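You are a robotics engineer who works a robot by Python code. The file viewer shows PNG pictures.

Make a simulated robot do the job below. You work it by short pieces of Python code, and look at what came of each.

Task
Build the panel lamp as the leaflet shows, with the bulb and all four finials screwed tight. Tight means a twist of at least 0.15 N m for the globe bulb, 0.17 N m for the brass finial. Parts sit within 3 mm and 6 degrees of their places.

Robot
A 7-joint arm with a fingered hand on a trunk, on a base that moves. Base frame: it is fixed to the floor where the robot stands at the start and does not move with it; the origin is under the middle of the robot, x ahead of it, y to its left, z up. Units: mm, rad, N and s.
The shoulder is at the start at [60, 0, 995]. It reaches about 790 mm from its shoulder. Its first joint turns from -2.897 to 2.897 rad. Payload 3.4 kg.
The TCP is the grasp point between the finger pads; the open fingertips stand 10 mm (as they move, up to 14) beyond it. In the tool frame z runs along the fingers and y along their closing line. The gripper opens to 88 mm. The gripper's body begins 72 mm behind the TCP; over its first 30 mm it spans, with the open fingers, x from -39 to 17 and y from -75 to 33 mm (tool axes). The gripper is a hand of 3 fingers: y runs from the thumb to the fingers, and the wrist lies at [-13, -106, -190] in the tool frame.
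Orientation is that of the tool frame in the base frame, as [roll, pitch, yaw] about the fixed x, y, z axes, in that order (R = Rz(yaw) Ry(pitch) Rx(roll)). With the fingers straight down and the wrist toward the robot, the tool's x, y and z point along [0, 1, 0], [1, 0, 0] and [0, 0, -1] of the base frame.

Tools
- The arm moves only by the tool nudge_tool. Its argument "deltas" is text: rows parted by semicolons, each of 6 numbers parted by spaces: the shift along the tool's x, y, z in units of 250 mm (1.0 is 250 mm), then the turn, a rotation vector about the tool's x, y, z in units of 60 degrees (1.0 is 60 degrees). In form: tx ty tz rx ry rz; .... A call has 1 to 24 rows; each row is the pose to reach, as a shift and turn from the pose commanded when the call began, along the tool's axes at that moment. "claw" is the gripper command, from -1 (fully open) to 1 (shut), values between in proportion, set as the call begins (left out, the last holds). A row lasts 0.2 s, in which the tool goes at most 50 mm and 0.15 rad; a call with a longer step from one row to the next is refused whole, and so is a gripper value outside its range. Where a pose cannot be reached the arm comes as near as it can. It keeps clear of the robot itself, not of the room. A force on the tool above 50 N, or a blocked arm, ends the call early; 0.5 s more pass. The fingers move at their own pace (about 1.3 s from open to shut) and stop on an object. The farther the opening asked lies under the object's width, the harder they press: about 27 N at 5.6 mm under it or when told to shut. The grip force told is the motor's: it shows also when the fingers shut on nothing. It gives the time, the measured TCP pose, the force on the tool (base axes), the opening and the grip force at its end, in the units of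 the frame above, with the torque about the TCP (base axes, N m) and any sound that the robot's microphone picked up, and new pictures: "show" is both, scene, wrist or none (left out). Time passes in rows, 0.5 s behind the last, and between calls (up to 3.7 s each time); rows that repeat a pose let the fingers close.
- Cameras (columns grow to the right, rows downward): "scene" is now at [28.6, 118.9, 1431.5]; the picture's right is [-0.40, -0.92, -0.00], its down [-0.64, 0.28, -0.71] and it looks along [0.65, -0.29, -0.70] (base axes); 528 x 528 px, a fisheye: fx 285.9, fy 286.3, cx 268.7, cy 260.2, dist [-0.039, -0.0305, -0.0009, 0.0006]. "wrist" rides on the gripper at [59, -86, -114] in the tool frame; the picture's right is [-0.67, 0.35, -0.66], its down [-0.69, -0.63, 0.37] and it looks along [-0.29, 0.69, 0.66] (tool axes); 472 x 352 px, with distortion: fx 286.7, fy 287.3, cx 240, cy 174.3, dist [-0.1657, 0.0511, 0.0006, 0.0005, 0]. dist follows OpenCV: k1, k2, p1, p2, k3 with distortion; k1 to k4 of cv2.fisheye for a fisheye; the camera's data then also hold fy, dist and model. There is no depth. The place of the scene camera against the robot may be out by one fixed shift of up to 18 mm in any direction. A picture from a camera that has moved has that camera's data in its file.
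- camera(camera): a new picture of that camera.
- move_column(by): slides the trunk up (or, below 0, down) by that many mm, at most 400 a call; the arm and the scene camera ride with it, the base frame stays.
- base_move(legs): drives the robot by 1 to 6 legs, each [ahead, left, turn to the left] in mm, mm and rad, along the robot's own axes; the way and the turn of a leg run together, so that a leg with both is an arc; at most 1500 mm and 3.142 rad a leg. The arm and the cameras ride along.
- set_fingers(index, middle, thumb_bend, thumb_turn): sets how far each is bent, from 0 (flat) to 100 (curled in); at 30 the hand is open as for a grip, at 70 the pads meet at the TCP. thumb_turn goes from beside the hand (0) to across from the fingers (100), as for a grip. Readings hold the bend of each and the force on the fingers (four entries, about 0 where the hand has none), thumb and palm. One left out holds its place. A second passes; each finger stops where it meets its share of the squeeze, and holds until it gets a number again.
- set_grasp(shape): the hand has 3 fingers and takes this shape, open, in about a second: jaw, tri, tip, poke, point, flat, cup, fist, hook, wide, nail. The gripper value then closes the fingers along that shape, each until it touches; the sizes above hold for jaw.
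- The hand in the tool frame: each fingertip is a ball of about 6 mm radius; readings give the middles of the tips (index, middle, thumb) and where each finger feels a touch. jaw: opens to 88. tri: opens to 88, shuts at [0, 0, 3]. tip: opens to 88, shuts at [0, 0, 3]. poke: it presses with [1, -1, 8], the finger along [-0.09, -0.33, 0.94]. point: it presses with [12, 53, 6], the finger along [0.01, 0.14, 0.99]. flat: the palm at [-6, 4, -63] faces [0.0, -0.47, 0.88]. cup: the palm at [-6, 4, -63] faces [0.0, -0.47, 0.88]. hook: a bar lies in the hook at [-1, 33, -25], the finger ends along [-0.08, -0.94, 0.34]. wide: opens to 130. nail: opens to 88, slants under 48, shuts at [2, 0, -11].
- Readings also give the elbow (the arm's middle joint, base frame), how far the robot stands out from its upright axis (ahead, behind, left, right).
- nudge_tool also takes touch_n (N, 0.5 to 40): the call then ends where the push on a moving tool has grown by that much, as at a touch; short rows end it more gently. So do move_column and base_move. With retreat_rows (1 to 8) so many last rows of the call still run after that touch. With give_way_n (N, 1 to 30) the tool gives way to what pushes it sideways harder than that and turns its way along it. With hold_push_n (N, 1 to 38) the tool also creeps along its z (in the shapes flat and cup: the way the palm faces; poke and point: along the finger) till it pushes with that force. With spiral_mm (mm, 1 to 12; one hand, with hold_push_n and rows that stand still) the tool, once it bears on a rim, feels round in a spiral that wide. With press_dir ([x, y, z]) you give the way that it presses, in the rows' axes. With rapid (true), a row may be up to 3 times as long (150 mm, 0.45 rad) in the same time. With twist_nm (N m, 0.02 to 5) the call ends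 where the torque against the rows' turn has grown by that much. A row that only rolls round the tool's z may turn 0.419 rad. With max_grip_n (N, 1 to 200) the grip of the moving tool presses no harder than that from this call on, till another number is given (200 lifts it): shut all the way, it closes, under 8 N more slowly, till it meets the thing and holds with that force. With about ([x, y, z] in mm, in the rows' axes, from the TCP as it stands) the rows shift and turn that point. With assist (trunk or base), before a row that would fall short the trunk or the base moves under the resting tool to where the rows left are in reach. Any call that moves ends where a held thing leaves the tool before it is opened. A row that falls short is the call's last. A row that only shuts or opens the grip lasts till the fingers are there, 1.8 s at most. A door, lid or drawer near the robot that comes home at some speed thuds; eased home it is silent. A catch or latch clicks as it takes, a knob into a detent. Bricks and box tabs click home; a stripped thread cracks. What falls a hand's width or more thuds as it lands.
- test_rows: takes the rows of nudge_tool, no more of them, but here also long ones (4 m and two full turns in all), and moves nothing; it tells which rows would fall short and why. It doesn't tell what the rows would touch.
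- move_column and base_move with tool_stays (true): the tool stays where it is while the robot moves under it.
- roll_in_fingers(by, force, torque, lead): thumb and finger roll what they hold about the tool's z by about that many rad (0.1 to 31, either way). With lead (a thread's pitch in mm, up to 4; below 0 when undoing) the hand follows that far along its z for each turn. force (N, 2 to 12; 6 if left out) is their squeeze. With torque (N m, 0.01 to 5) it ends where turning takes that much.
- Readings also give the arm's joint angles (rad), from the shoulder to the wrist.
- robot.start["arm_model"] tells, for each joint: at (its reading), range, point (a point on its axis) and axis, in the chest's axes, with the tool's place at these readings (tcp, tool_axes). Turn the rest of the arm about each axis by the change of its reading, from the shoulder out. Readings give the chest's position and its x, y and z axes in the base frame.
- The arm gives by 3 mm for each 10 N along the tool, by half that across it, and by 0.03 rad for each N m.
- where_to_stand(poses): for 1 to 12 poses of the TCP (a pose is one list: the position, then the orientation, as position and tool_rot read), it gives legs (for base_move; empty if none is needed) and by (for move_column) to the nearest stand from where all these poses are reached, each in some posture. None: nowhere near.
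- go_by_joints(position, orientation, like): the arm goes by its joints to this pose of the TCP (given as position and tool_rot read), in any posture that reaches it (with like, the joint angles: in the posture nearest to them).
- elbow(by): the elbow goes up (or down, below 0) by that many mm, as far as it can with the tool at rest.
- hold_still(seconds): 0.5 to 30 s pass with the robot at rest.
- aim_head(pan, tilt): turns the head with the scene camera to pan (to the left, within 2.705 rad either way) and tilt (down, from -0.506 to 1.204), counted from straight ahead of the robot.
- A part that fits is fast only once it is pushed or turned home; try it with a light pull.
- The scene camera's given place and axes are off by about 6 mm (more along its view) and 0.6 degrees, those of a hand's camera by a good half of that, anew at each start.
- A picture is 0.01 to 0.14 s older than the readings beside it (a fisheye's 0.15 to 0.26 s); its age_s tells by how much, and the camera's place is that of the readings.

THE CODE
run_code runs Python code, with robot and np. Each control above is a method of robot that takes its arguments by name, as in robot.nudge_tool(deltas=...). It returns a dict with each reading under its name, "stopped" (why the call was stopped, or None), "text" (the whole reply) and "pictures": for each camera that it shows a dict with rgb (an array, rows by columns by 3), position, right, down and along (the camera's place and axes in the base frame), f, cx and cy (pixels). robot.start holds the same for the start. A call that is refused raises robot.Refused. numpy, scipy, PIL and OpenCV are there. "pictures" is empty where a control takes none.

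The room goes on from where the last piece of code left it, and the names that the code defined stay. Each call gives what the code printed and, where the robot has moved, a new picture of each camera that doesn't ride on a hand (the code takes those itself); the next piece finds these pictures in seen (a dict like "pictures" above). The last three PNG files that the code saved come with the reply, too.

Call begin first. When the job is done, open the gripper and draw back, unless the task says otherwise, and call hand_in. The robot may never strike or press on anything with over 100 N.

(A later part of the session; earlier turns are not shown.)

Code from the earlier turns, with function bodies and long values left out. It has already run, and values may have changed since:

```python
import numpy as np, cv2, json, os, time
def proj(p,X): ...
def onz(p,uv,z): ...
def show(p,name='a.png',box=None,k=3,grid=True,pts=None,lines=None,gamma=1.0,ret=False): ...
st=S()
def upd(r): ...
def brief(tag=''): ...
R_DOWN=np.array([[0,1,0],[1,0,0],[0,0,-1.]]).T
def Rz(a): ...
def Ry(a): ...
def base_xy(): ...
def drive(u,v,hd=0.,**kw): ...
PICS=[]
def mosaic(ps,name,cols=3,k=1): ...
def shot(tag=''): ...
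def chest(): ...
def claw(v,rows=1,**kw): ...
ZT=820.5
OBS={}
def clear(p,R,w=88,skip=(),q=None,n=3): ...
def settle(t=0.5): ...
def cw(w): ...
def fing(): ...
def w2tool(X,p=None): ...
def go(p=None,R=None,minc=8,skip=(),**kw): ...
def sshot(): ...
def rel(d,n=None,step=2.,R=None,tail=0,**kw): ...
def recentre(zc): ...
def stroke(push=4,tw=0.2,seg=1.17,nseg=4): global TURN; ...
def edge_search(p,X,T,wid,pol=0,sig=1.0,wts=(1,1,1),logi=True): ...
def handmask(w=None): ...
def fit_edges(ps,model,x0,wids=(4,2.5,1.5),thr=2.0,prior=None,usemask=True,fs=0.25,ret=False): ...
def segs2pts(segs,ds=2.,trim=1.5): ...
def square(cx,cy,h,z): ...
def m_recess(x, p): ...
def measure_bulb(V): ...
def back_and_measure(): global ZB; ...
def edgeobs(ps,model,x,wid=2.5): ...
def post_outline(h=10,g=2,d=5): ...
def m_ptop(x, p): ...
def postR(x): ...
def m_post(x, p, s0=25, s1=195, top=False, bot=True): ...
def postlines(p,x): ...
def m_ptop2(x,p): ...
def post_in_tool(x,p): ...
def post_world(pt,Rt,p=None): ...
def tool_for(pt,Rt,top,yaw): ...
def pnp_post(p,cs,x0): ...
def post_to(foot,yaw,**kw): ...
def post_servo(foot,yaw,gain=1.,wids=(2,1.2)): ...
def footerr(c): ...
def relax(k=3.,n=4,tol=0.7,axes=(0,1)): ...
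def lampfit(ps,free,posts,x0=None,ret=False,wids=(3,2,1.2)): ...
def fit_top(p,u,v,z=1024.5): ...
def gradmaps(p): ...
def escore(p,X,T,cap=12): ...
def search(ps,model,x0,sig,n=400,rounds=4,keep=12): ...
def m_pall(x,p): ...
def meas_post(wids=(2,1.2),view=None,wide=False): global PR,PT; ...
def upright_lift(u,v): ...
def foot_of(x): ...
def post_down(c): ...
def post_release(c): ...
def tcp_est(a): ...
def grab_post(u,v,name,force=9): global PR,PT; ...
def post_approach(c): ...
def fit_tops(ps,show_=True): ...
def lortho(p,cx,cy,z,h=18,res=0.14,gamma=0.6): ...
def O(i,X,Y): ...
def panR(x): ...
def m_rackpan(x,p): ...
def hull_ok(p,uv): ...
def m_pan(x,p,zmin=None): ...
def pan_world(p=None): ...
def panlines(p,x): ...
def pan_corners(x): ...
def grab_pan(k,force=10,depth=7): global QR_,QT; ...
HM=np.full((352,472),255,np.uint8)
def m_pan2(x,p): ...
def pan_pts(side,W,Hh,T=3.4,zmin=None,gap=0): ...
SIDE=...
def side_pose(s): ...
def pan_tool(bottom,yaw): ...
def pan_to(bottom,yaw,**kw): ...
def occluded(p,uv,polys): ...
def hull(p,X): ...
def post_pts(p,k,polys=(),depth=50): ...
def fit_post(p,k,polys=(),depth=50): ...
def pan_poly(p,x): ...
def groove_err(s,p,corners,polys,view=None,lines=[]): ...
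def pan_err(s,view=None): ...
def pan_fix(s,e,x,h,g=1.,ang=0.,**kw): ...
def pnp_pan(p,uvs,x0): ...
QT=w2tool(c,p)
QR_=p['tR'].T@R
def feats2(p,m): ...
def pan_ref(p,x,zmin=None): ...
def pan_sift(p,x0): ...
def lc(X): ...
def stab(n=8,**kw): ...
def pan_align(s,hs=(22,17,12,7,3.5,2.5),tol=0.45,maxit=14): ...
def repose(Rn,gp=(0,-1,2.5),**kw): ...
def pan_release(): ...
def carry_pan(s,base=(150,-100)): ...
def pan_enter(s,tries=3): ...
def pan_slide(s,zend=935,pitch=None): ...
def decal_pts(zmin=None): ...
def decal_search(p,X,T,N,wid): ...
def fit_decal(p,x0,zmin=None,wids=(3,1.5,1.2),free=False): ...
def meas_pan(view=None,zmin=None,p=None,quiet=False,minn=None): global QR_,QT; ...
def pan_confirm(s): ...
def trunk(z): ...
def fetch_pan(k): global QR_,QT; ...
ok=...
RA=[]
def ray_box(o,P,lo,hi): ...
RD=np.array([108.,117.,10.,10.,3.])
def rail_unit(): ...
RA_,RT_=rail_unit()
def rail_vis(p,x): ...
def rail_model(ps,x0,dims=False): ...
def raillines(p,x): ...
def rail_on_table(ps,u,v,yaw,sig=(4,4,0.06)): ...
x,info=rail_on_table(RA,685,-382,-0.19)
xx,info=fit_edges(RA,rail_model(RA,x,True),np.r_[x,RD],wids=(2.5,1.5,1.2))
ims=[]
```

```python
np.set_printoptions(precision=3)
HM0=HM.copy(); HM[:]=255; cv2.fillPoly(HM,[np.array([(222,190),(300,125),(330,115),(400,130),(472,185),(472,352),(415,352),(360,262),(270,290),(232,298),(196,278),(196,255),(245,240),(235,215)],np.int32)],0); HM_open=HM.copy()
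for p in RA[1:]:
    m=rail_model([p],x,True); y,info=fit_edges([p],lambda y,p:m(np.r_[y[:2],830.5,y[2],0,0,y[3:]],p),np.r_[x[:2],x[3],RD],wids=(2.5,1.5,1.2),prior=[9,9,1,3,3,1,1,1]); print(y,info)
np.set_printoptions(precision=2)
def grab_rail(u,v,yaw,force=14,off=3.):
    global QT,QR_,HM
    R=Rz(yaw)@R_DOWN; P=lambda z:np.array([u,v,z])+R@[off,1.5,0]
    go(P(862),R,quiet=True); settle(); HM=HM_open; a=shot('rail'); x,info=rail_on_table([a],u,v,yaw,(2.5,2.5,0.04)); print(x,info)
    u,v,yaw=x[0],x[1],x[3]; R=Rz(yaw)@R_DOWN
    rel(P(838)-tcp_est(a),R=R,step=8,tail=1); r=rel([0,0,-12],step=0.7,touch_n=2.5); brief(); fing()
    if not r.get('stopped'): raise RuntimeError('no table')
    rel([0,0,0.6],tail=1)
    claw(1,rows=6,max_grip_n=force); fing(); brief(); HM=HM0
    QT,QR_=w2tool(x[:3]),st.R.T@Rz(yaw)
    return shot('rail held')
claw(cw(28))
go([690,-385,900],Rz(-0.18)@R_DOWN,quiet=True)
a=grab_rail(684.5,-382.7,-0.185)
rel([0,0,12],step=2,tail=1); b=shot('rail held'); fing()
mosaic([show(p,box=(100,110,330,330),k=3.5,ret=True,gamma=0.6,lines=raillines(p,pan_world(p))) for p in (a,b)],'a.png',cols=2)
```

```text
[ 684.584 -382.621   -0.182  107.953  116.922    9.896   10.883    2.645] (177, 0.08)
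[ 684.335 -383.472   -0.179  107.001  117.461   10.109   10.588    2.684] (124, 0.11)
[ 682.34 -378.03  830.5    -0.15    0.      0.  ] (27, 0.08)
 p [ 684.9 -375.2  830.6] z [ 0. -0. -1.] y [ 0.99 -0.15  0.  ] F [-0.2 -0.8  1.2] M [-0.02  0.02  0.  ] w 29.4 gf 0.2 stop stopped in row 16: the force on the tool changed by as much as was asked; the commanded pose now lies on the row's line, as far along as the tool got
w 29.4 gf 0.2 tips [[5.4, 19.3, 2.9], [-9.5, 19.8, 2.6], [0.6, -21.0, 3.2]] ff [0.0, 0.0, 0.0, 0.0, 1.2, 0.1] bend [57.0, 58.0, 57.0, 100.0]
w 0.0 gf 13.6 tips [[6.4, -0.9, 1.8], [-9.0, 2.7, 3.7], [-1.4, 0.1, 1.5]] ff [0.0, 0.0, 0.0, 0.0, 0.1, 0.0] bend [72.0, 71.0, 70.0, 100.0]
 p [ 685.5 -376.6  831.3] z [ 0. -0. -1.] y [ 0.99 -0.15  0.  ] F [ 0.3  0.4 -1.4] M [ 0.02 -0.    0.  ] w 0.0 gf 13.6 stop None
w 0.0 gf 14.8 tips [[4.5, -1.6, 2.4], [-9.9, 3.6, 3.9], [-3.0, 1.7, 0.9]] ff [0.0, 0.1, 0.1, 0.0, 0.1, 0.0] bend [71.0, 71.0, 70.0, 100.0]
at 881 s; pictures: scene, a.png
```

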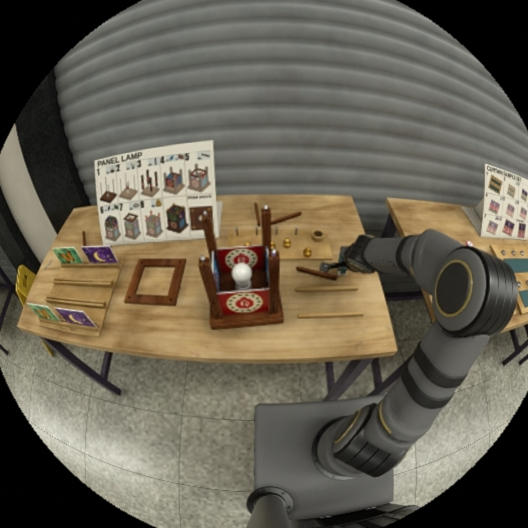

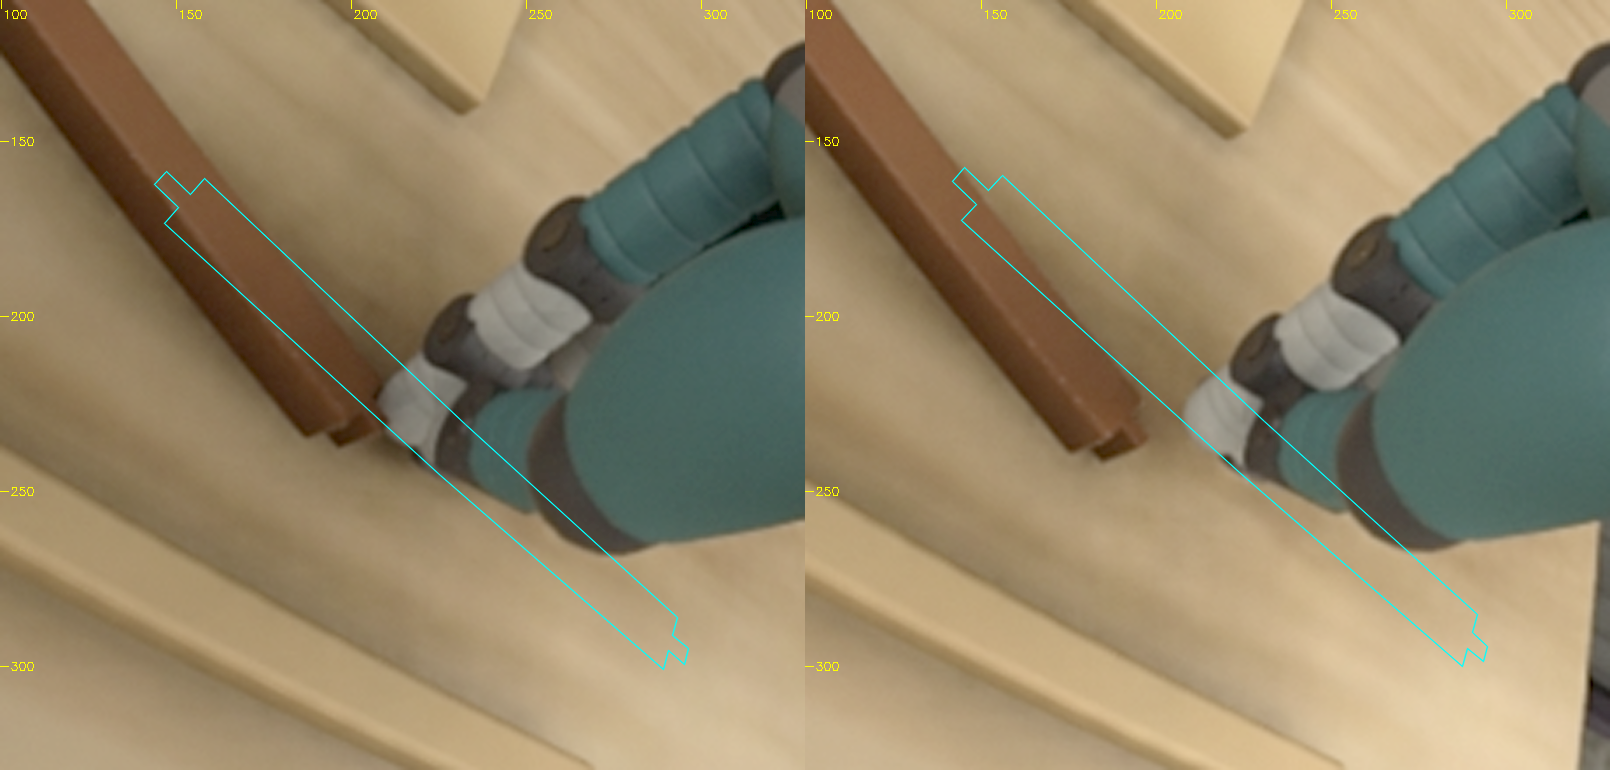

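```python
q=[p for p in PICS if p['tag']=='rail'][-1]
mosaic([show(q,k=1.8,ret=True,gamma=0.6,lines=raillines(q,[684.5,-382.7,830.5,-0.185,0,0])),show(PICS[-1],k=1.8,ret=True,gamma=0.6)],'a.png',cols=2)
for t in st.log[-7:]: print([l for l in t.split('\n') if l.split(':')[0] in('clock','force','position','finger forces','grip_width') or 'stop' in l or 'sound' in l or ':' not in l])
```

```text
['clock: 868.6', 'position: [487.4, -614.2, 862.5]', 'force: [0.1, 0.2, -0.1]', 'grip_width: 29.0', 'finger forces: [0.1, 0.0, 0.1, 0.0, 0.0, 0.0]']
['clock: 869.3', 'position: [487.5, -614.3, 862.6]', 'force: [-0.6, 0.6, -0.2]', 'grip_width: 29.0', 'finger forces: [0.1, 0.0, 0.1, 0.0, 0.0, 0.1]']
['clock: 870.7', 'position: [489.1, -610.2, 837.6]', 'force: [0.6, 0.6, -0.9]', 'grip_width: 29.0', 'finger forces: [0.1, 0.0, 0.1, 0.0, 0.0, 0.0]']
['clock: 874.4', 'position: [488.4, -609.4, 830.6]', 'force: [-0.5, -0.7, 1.2]', 'grip_width: 29.4', 'finger forces: [0.0, 0.0, 0.0, 0.0, 1.2, 0.1]', "stopped in row 16: the force on the tool changed by as much as was asked; the commanded pose now lies on the row's line, as far along as the tool got"]
['clock: 875.0', 'position: [488.4, -610.8, 830.9]', 'force: [-0.7, 0.5, 0.5]', 'grip_width: 29.5', 'finger forces: [0.1, 0.0, 0.1, 0.0, 0.0, 0.0]']
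['clock: 877.9', 'position: [488.4, -610.9, 831.3]', 'force: [0.4, 0.3, -1.4]', 'grip_width: 0.0', 'finger forces: [0.0, 0.0, 0.0, 0.0, 0.1, 0.0]']
['clock: 880.0', 'position: [489.2, -611.0, 842.4]', 'force: [0.4, -0.7, -0.4]', 'grip_width: 0.0', 'finger forces: [0.0, 0.1, 0.1, 0.0, 0.1, 0.0]']
at 881 s; pictures: a.png
```

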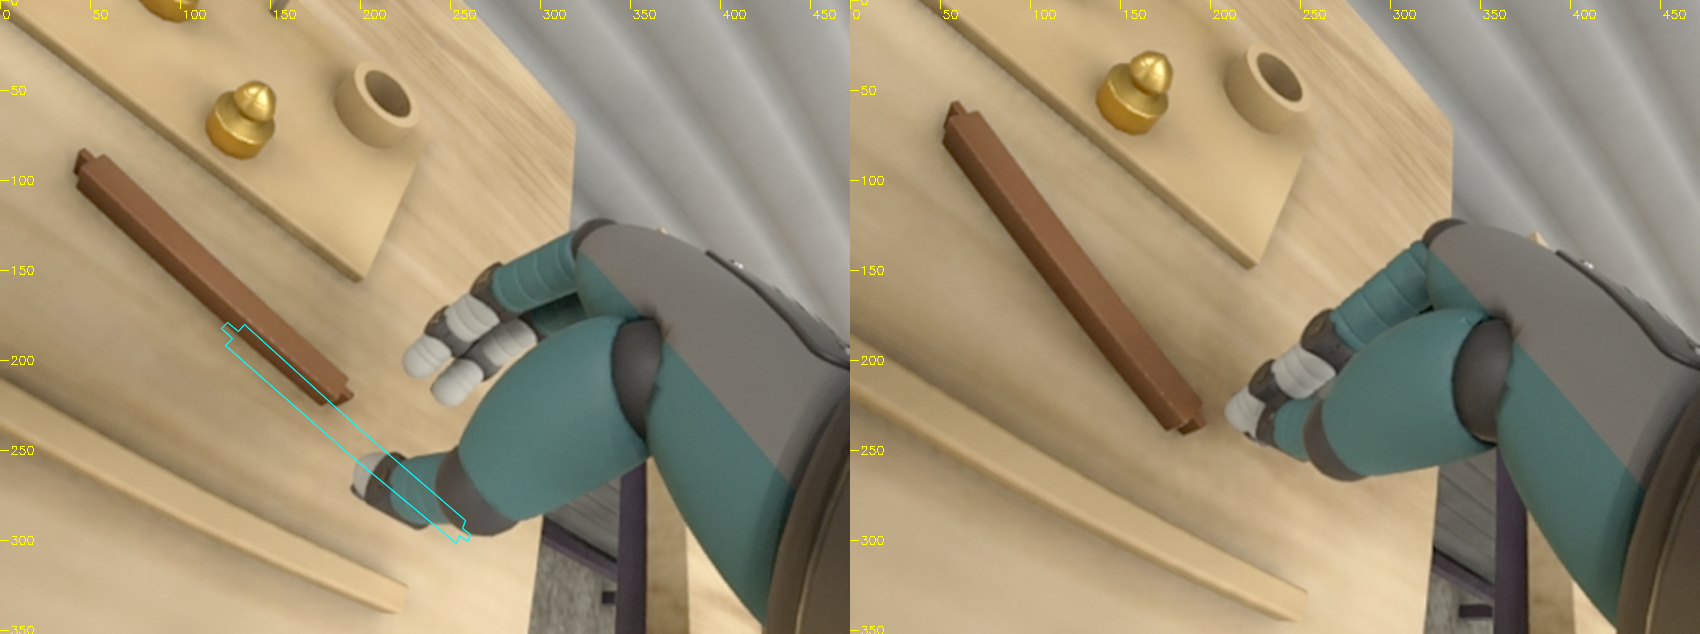

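```python
ref=[[766.8,-289.7,835.7],[645,-413,830],[834.8,-328.8,840],[750,-356,824.5]]
mosaic([show(p,k=1.6,ret=True,gamma=0.6,pts=proj(p,ref),lines=raillines(p,[684.5,-382.7,830.5,-0.185,0,0])) for p in (RA[0],RA[1],RA[2],q)],'a.png',cols=2)
for t in st.log[-16:-5]: print([l for l in t.split('\n') if l.split(':')[0] in('clock','force','position','joint angles') or 'stop' in l or 'sound' in l or ':' not in l])
```

```text
['clock: 857.5', 'position: [463.0, -627.7, 1099.2]', 'force: [0.1, 0.4, -0.3]', 'joint angles: [1.705, 0.335, 1.758, 1.614, -0.372, 0.946, 0.065]']
['clock: 859.1', 'position: [468.8, -625.0, 900.5]', 'force: [-0.1, 0.6, -0.4]', 'joint angles: [1.056, 0.26, 0.965, 2.08, -0.724, 0.325, 0.632]']
['clock: 859.6', 'position: [468.7, -625.1, 900.5]', 'force: [0.2, 0.2, 0.8]', 'joint angles: [1.054, 0.26, 0.963, 2.08, -0.726, 0.325, 0.634]']
['clock: 861.6', 'position: [482.2, -633.3, 888.7]', 'force: [0.2, 0.1, -0.5]', 'joint angles: [0.997, 0.819, 1.155, 1.559, -0.691, 0.993, -0.265]']
['clock: 862.1', 'position: [482.2, -633.1, 888.4]', 'force: [-0.1, 0.1, 0.5]', 'joint angles: [0.997, 0.819, 1.154, 1.56, -0.693, 0.991, -0.264]']
['clock: 865.0', 'position: [468.2, -596.2, 900.8]', 'force: [0.3, 0.0, -1.2]', 'joint angles: [0.583, 0.298, 0.726, 1.943, -0.911, 0.866, 1.571]']
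['clock: 865.5', 'position: [467.9, -596.4, 901.0]', 'force: [-0.8, -0.2, -1.0]', 'joint angles: [0.581, 0.3, 0.726, 1.941, -0.911, 0.871, 1.569]']
['clock: 865.9', 'position: [467.8, -596.5, 901.2]', 'force: [-0.6, 1.5, -0.4]', 'joint angles: [0.581, 0.298, 0.726, 1.941, -0.911, 0.869, 1.567]']
['clock: 867.9', 'position: [490.0, -619.1, 899.2]', 'force: [-0.1, -0.1, 0.2]', 'joint angles: [0.944, 0.325, 0.916, 2.007, -0.833, 0.38, 0.74]']
['clock: 868.6', 'position: [487.4, -614.2, 862.5]', 'force: [0.1, 0.2, -0.1]', 'joint angles: [0.756, 0.354, 0.712, 2.061, -1.047, 0.283, 0.976]']
['clock: 869.3', 'position: [487.5, -614.3, 862.6]', 'force: [-0.6, 0.6, -0.2]', 'joint angles: [0.756, 0.354, 0.712, 2.061, -1.047, 0.283, 0.976]']
at 881 s; pictures: a.png
```

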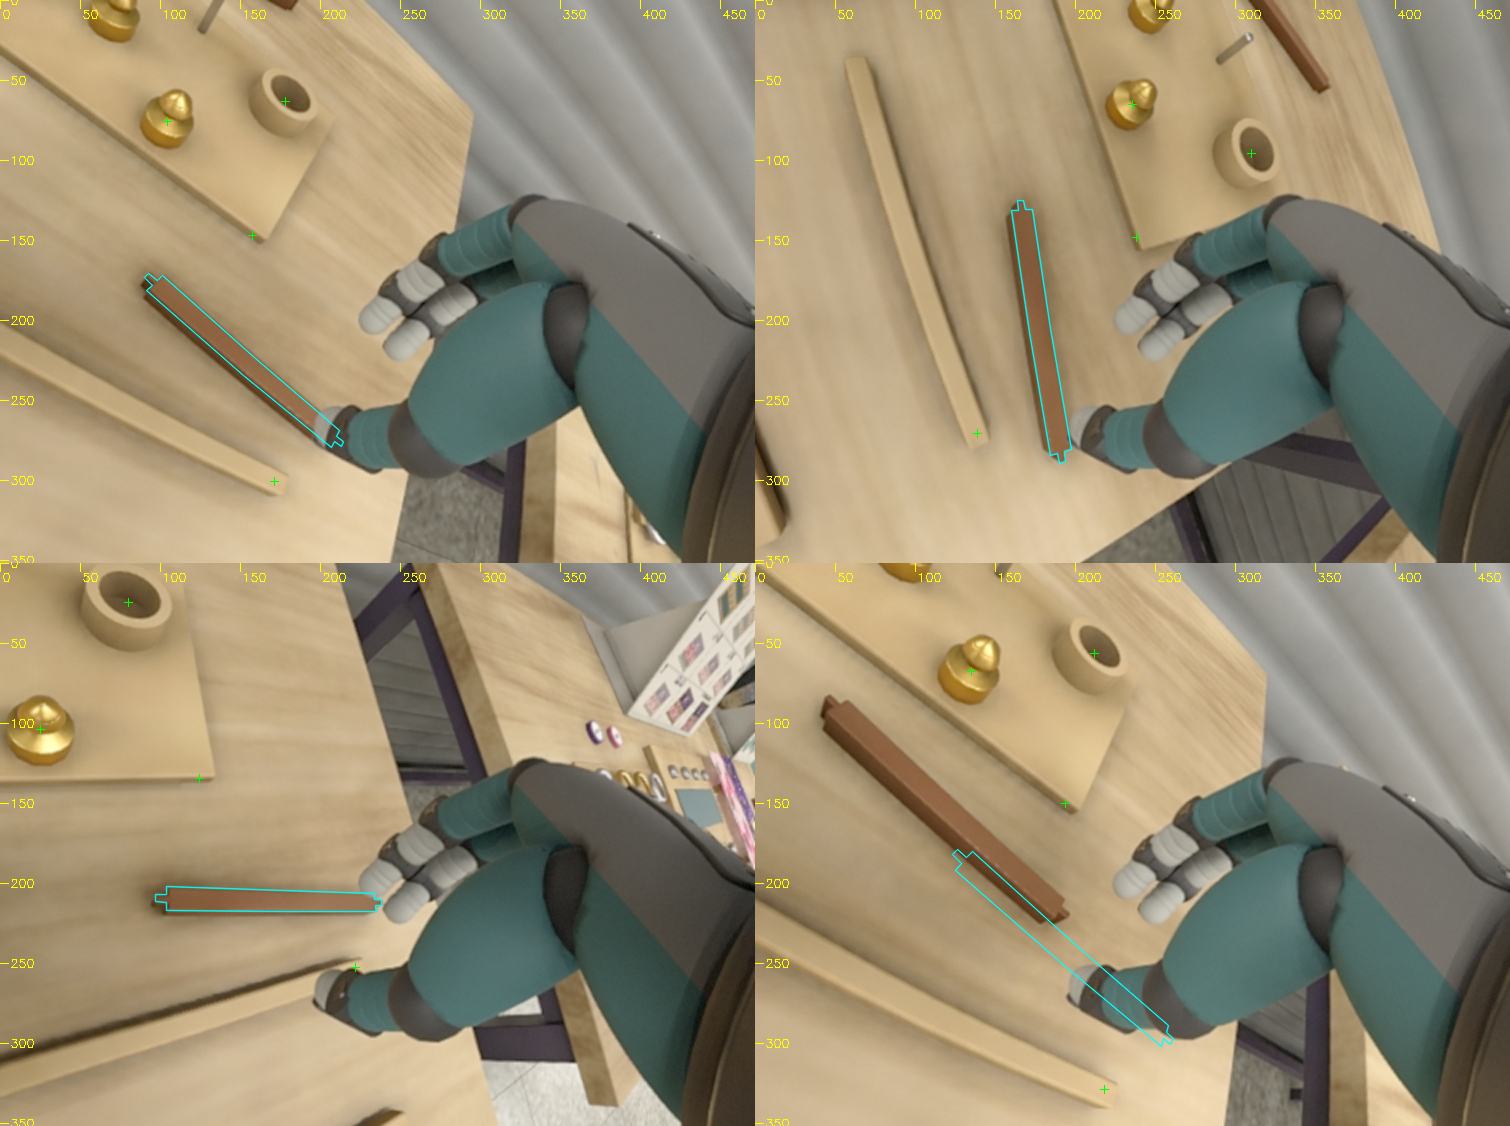

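```python
import inspect
print(st.p, st.w, chest(), base_xy())
```

```text
[ 686.27 -376.39  842.4 ] 0.0 (array([ 170.29, -336.4 , 1000.7 ]), -0.0040000000000000036) (np.float64(169.8706995032146), np.float64(-338.52680167202203), -0.0040000000000000036)
at 881 s; pictures: none, as the robot has not moved
```

```python
rel([0,0,60],step=8); brief()
claw(cw(28),rows=3); settle(); HM=HM_open
a=shot('railA'); s=sshot()
show(a,'a.png',k=2); show(s,'b.png',k=2)
```

```text
 p [ 684.6 -375.5  901.7] z [ 0. -0. -1.] y [ 0.99 -0.15  0.  ] F [ 0.1 -0.2 -0.1] M [0.05 0.02 0.01] w 0.0 gf 14.1 stop None
at 888 s; pictures: scene, a.png, b.png
```

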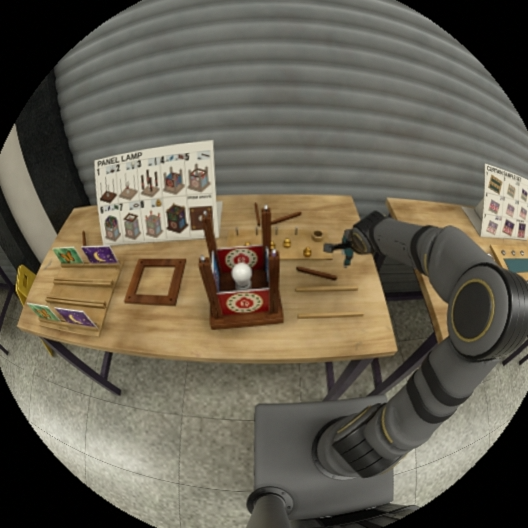

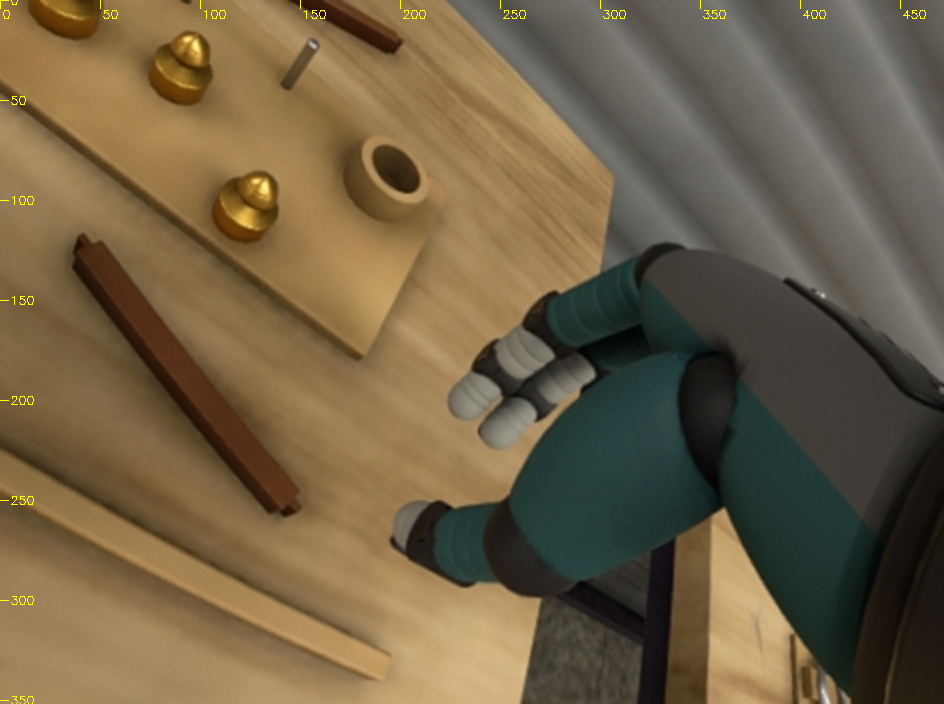

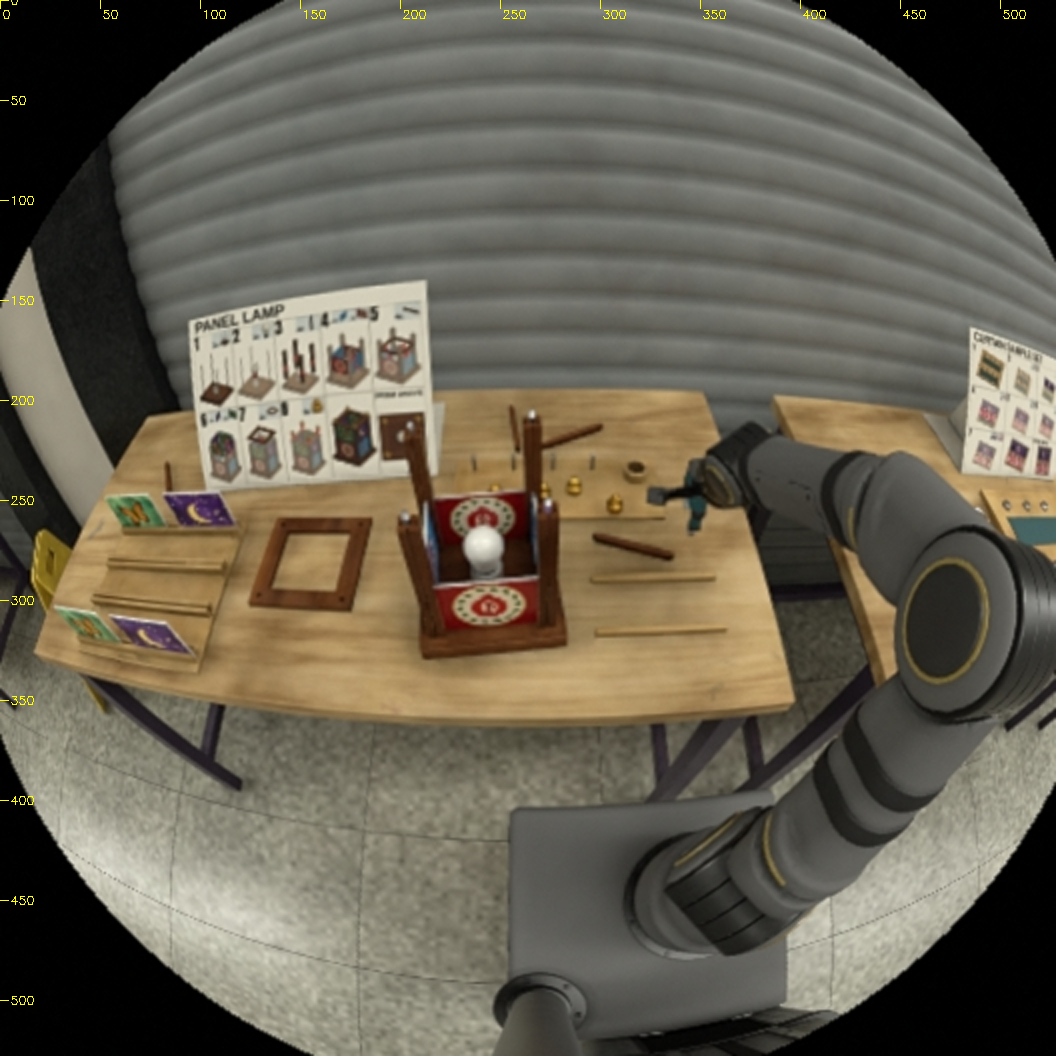

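```python
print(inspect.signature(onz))
e=onz(a,[[43,119],[148,251]],ZT+10); print(e)
d=e[0]-e[1]; yaw0=np.arctan2(d[1],d[0])-np.pi/2; c0=e.mean(0); print(c0,yaw0)
x,info=rail_on_table([a],c0[0],c0[1],yaw0); print(x,info)
show(a,'a.png',box=(20,100,180,270),k=6,lines=raillines(a,x))
R=Rz(x[3])@R_DOWN
print(clear(np.r_[x[:2],831]+R@[3,1.5,0],R,28,q=st.q))
xA=x
```

```text
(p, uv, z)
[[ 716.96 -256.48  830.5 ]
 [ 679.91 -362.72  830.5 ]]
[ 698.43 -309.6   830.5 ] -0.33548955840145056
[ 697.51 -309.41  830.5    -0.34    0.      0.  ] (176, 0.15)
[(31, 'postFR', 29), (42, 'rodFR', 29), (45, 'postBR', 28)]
at 888 s; pictures: a.png
```

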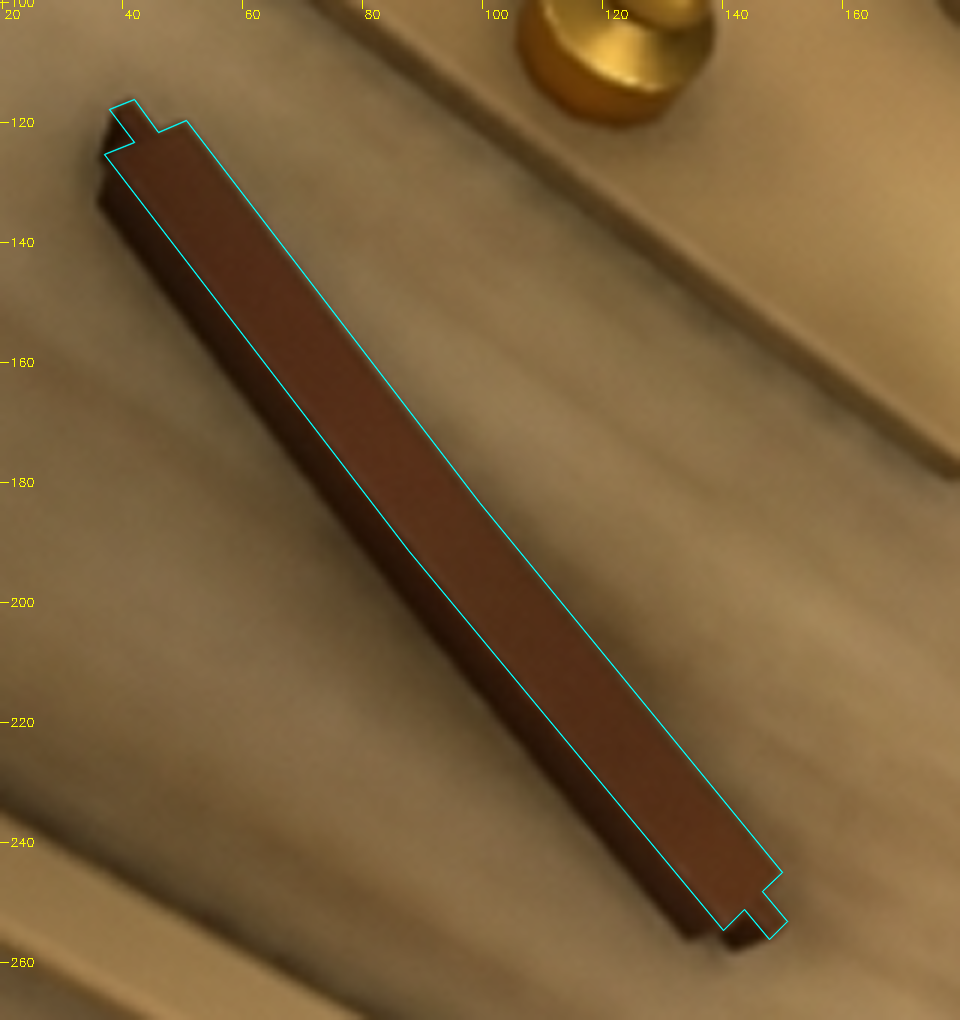

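```python
FIN=[(789.8,-119.1),(791.9,-187.4),(802.0,-233.1),(766.8,-289.7)]
for i,f in enumerate(FIN): OBS['fin%d'%i]=(np.r_[f,830.],np.r_[f,845.],13)
print(clear(np.r_[xA[:2],831]+R@[3,1.5,0],R,28,q=st.q))
def grab_rail(u,v,yaw,force=14,off=3.):
    global QT,QR_,HM
    R=Rz(yaw)@R_DOWN; P=lambda z:np.array([u,v,z])+R@[off,1.5,0]
    go(P(862),R,quiet=True); settle(); HM=HM_open; a=shot('rail'); x,info=rail_on_table([a],u,v,yaw,(2.5,2.5,0.04)); print(x,info)
    if info[0]<80 or info[1]>0.35:
        show(a,'a.png',k=2,lines=raillines(a,x)); raise RuntimeError('rail not where expected')
    u,v,yaw=x[0],x[1],x[3]; R=Rz(yaw)@R_DOWN
    rel(P(838)-tcp_est(a),R=R,step=8,tail=1); r=rel([0,0,-12],step=0.7,touch_n=2.5); brief(); fing()
    if not r.get('stopped'): raise RuntimeError('no table')
    rel([0,0,0.6],tail=1)
    claw(1,rows=6,max_grip_n=force); fing(); brief(); HM=HM0
    QT,QR_=w2tool(x[:3]),st.R.T@Rz(yaw)
    return shot('rail held')
go(np.r_[xA[:2],900],Rz(xA[3])@R_DOWN,quiet=True)
a=grab_rail(xA[0],xA[1],xA[3])
show(a,'a.png',box=(60,60,340,352),k=3.5,lines=raillines(a,pan_world(a)))
```

```text
[(15, 'fin3', 5), (31, 'postFR', 29), (42, 'rodFR', 29)]
goto err 3.4 0.007 p [ 700.6 -308.9  901.3] z [ 0.01 -0.   -1.  ] y [ 0.94 -0.34  0.01] F [0.2 0.4 0.2] M [-0.02  0.03 -0.03] w 29.1 gf 0.1 stop None
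[ 698.46 -310.67  830.5    -0.33    0.      0.  ] (120, 0.13)
 p [ 700.1 -308.8  829.2] z [ 0. -0. -1.] y [ 0.94 -0.33  0.  ] F [-0.4  0.1  2. ] M [ 0.02 -0.02  0.01] w 30.1 gf 0.0 stop stopped in row 14: the force on the tool changed by as much as was asked; the commanded pose now lies on the row's line, as far along as the tool got
w 30.1 gf 0.0 tips [[4.9, 20.0, 3.5], [-9.3, 21.0, 2.2], [-0.2, -21.4, 2.7]] ff [1.0, 0.0, 0.0, 0.0, 0.2, 0.0] bend [57.0, 57.0, 56.0, 100.0]
w 6.1 gf 14.0 tips [[3.9, 7.4, 3.3], [-8.7, 8.8, 2.5], [-0.8, -8.7, 2.3]] ff [11.2, 3.6, 0.0, 0.0, 13.4, 0.1] bend [69.0, 68.0, 67.0, 100.0]
 p [ 700.  -308.4  829.3] z [-0. -0. -1.] y [ 0.94 -0.33 -0.  ] F [0.7 1.  1.4] M [ 0.02 -0.04  0.02] w 6.1 gf 14.0 stop None
at 897 s; pictures: scene, a.png
```

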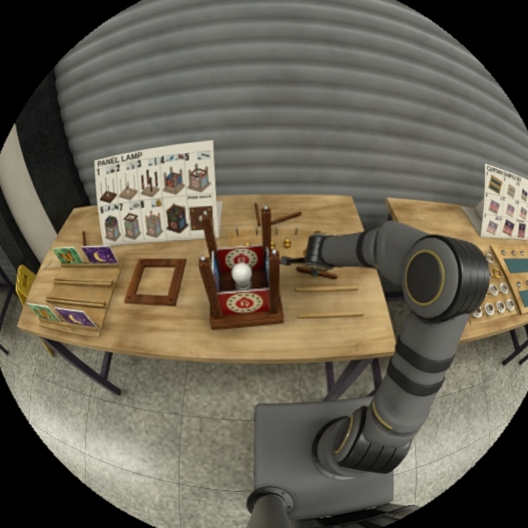

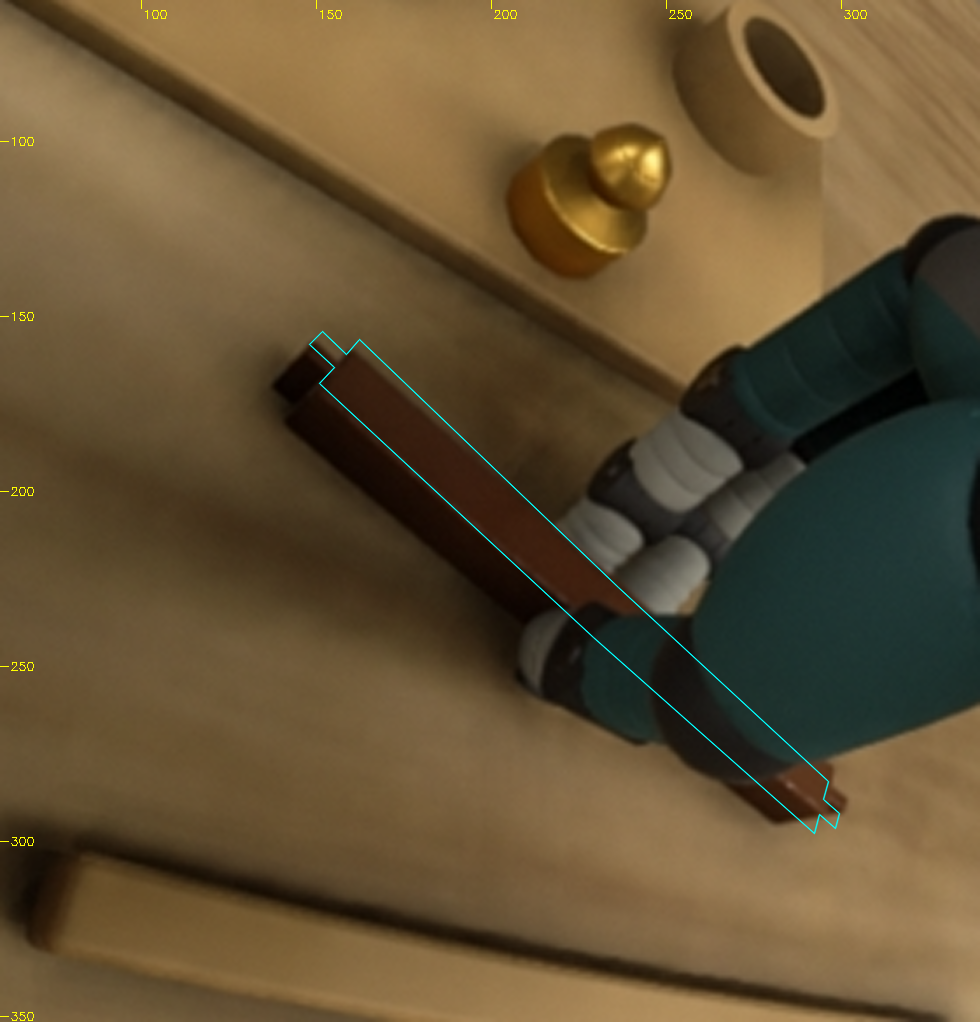

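```python
rel([0,0,40],step=5); fing(); settle()
a=shot('rail held'); x0=pan_world(a)
m=rail_model([a],x0)
y,s_=search([a],m,x0,[1.5,1.5,1,0.04,0.06,0.03],n=800)
m=rail_model([a],y)
x,info,E=fit_edges([a],m,y,wids=(2,1.2),ret=True); print(x0,y,x,info, w2tool(x[:3],a))
show(a,'a.png',box=(120,130,320,320),k=5,lines=raillines(a,x),pts=E[0][1][E[0][3]],gamma=0.7)
```

```text
w 5.2 gf 14.2 tips [[2.8, 7.3, 3.6], [-8.9, 7.2, 2.6], [-0.6, -9.9, 2.2]] ff [9.5, 3.7, 0.1, 0.1, 13.3, 0.1] bend [69.0, 68.0, 67.0, 100.0]
[ 698.59 -309.42  870.6    -0.33    0.      0.  ] [ 698.62 -310.75  870.86   -0.34    0.04   -0.01] [ 698.61 -310.82  870.84   -0.33    0.07   -0.  ] (110, 0.1) [-3.97 -0.27 -1.43]
at 900 s; pictures: scene, a.png
```

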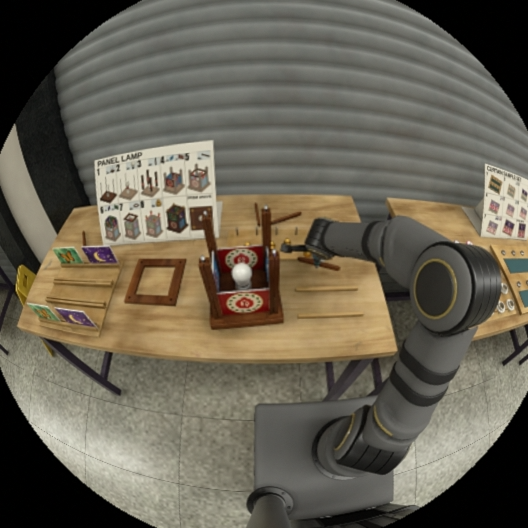

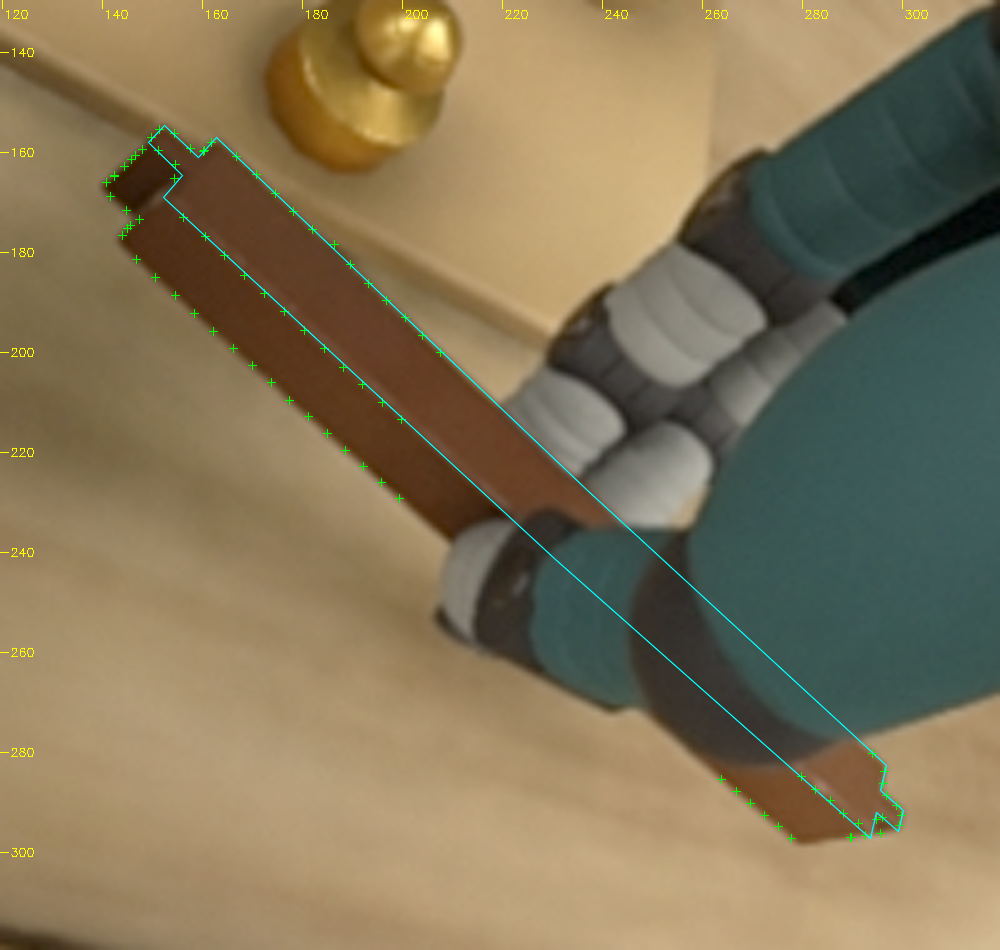

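```python
print(SIDE)
c,R=panR(x); QT=w2tool(c,a); QR_=a['tR'].T@R
def rail_corners(x):
    c,R=panR(x); return np.array([[0,RD[1]/2,-RD[3]],[0,-RD[1]/2,-RD[3]]])@R.T+c
def rail_polys(p,x):
    c,R=panR(x); lb,lt,w,h,t=RD
    f=lambda w,l:hull(p,np.array([(s,y,z) for s in(-w/2,w/2) for y in np.linspace(-l/2,l/2,9) for z in (0,-h)])@R.T+c)
    return [(f(w,lb),1.8),(f(t,lt),1.8)]
def meas_rail(view=None,quiet=False,p=None,minn=70,force_search=False):
    global QT,QR_
    p=shot('rail held') if p is None else p; x0=pan_world(p); m=rail_model([p],x0); pri=[2,2,1.5,0.05,0.05,0.03]
    x,info,E=fit_edges([p],m,x0,wids=(2.2,1.5,1.2),ret=True,prior=pri,thr=1.3)
    if info[0]<minn or info[1]>0.2 or force_search:
        y,s_=search([p],m,x0,[1.2,1.2,0.8,0.04,0.04,0.02],n=800); m=rail_model([p],y)
        x,info,E=fit_edges([p],m,y,wids=(1.8,1.2),ret=True,prior=pri,thr=1.3)
    good=info[0]>=minn and info[1]<0.25
    if view or not good: show(p,view or 'a.png',box=(110,120,330,330),k=4.6,gamma=0.6,pts=E[0][1][E[0][3]],lines=raillines(p,x))
    if not good: raise RuntimeError('rail fit lost %s'%(info,))
    c,R=panR(x); QT=w2tool(c,p); QR_=p['tR'].T@R
    if not quiet: print('top',c,'yaw %.3f lean %.3f roll %.3f'%tuple(x[3:]),'| tool',QT,info)
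    return p,x
def rail_to(bottom,yaw,**kw):
    R=Rz(yaw)@QR_.T; return go(np.array(bottom,float)+[0,0,RD[3]]-R@QT,R,**kw)
def rail_err(s,view=None):
    p,x=meas_rail(); return groove_err(s,p,rail_corners(x),rail_polys(p,x),view,raillines(p,x)),x
go([690,-320,1100],quiet=True); meas_rail('a.png'); fing()
```

```text
{'B': ('BL', 'BR', 0.0), 'F': ('FL', 'FR', 0.0), 'L': ('FL', 'BL', 1.5707963267948966), 'R': ('BR', 'FR', -1.5707963267948966), 'R2': ('FR', 'BR', 1.5707963267948966), 'L2': ('BL', 'FL', -1.5707963267948966)}
top [ 689.5  -324.49 1101.99] yaw -0.253 lean 0.080 roll -0.005 | tool [-2.9  -0.24 -1.59] (107, 0.07)
w 4.1 gf 14.3 tips [[6.3, 7.4, 3.1], [-9.4, 8.0, 3.2], [-0.6, -9.9, 2.2]] ff [7.7, 5.4, 0.0, 0.1, 13.1, 0.0] bend [68.0, 68.0, 67.0, 100.0]
at 902 s; pictures: scene, a.png
```

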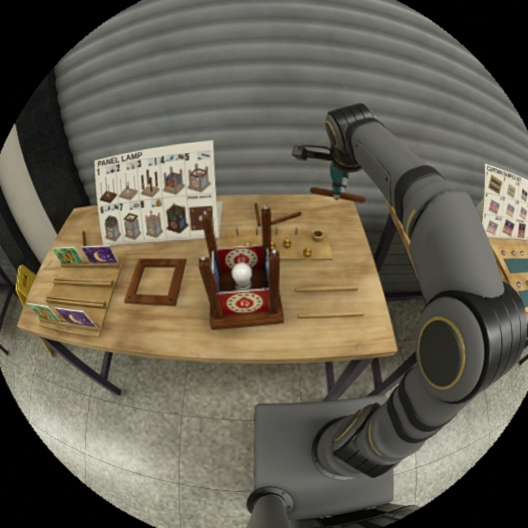

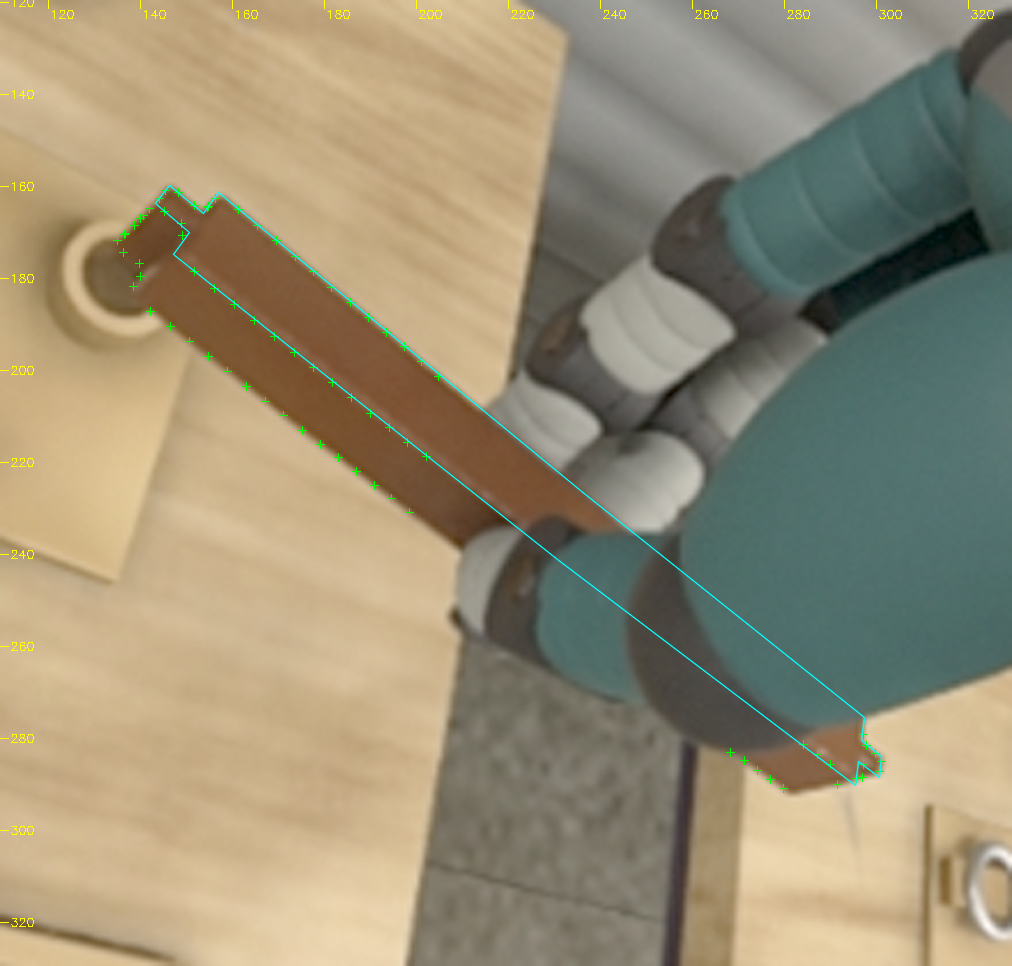

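```python
upd(robot.move_column(by=100)); drive(180,-260); brief()
s='R2'; c,y=side_pose(s)
rail_to(c+[0,0,1100],y,step=25,astep=0.1,quiet=True); meas_rail(); print(st.q)
rail_to(c+[0,0,1075],y,step=25,quiet=True); settle(); print(st.q)
e,x=rail_err(s,'a.png')
print(clear(np.r_[st.p[:2],949],st.R,14,q=st.q))
```

```text
base [ 180.53 -259.7    -0.  ] None
 p [ 700.6 -241.3 1201. ] z [-0. -0. -1.] y [ 0.94 -0.33 -0.  ] F [ 0.2 -0.8 -0.3] M [-0.02  0.05  0.02] w 4.6 gf 14.2 stop None
top [ 630.7  -184.37 1110.17] yaw 1.625 lean -0.006 roll -0.013 | tool [-2.84 -2.04 -2.15] (101, 0.18)
[ 0.82  0.37  0.87  1.59  0.45  1.34 -1.69]
[ 0.78  0.43  0.86  1.61  0.41  1.32 -1.73]
top [ 631.35 -181.66 1084.73] yaw 1.595 lean -0.020 roll -0.008 | tool [-2.33 -0.91 -1.85] (112, 0.14)
  normal 6.09 -5.01 along 0.43 height 29.8 30.7 [(115, 0.24), array([ 0.7, -0.4]), (143, 0.19), array([1.1, 0.5])]
[(15, 'postBR', 16), (19, 'bulb', 4), (26, 'rodBR', 16)]
at 911 s; pictures: scene, a.png
```

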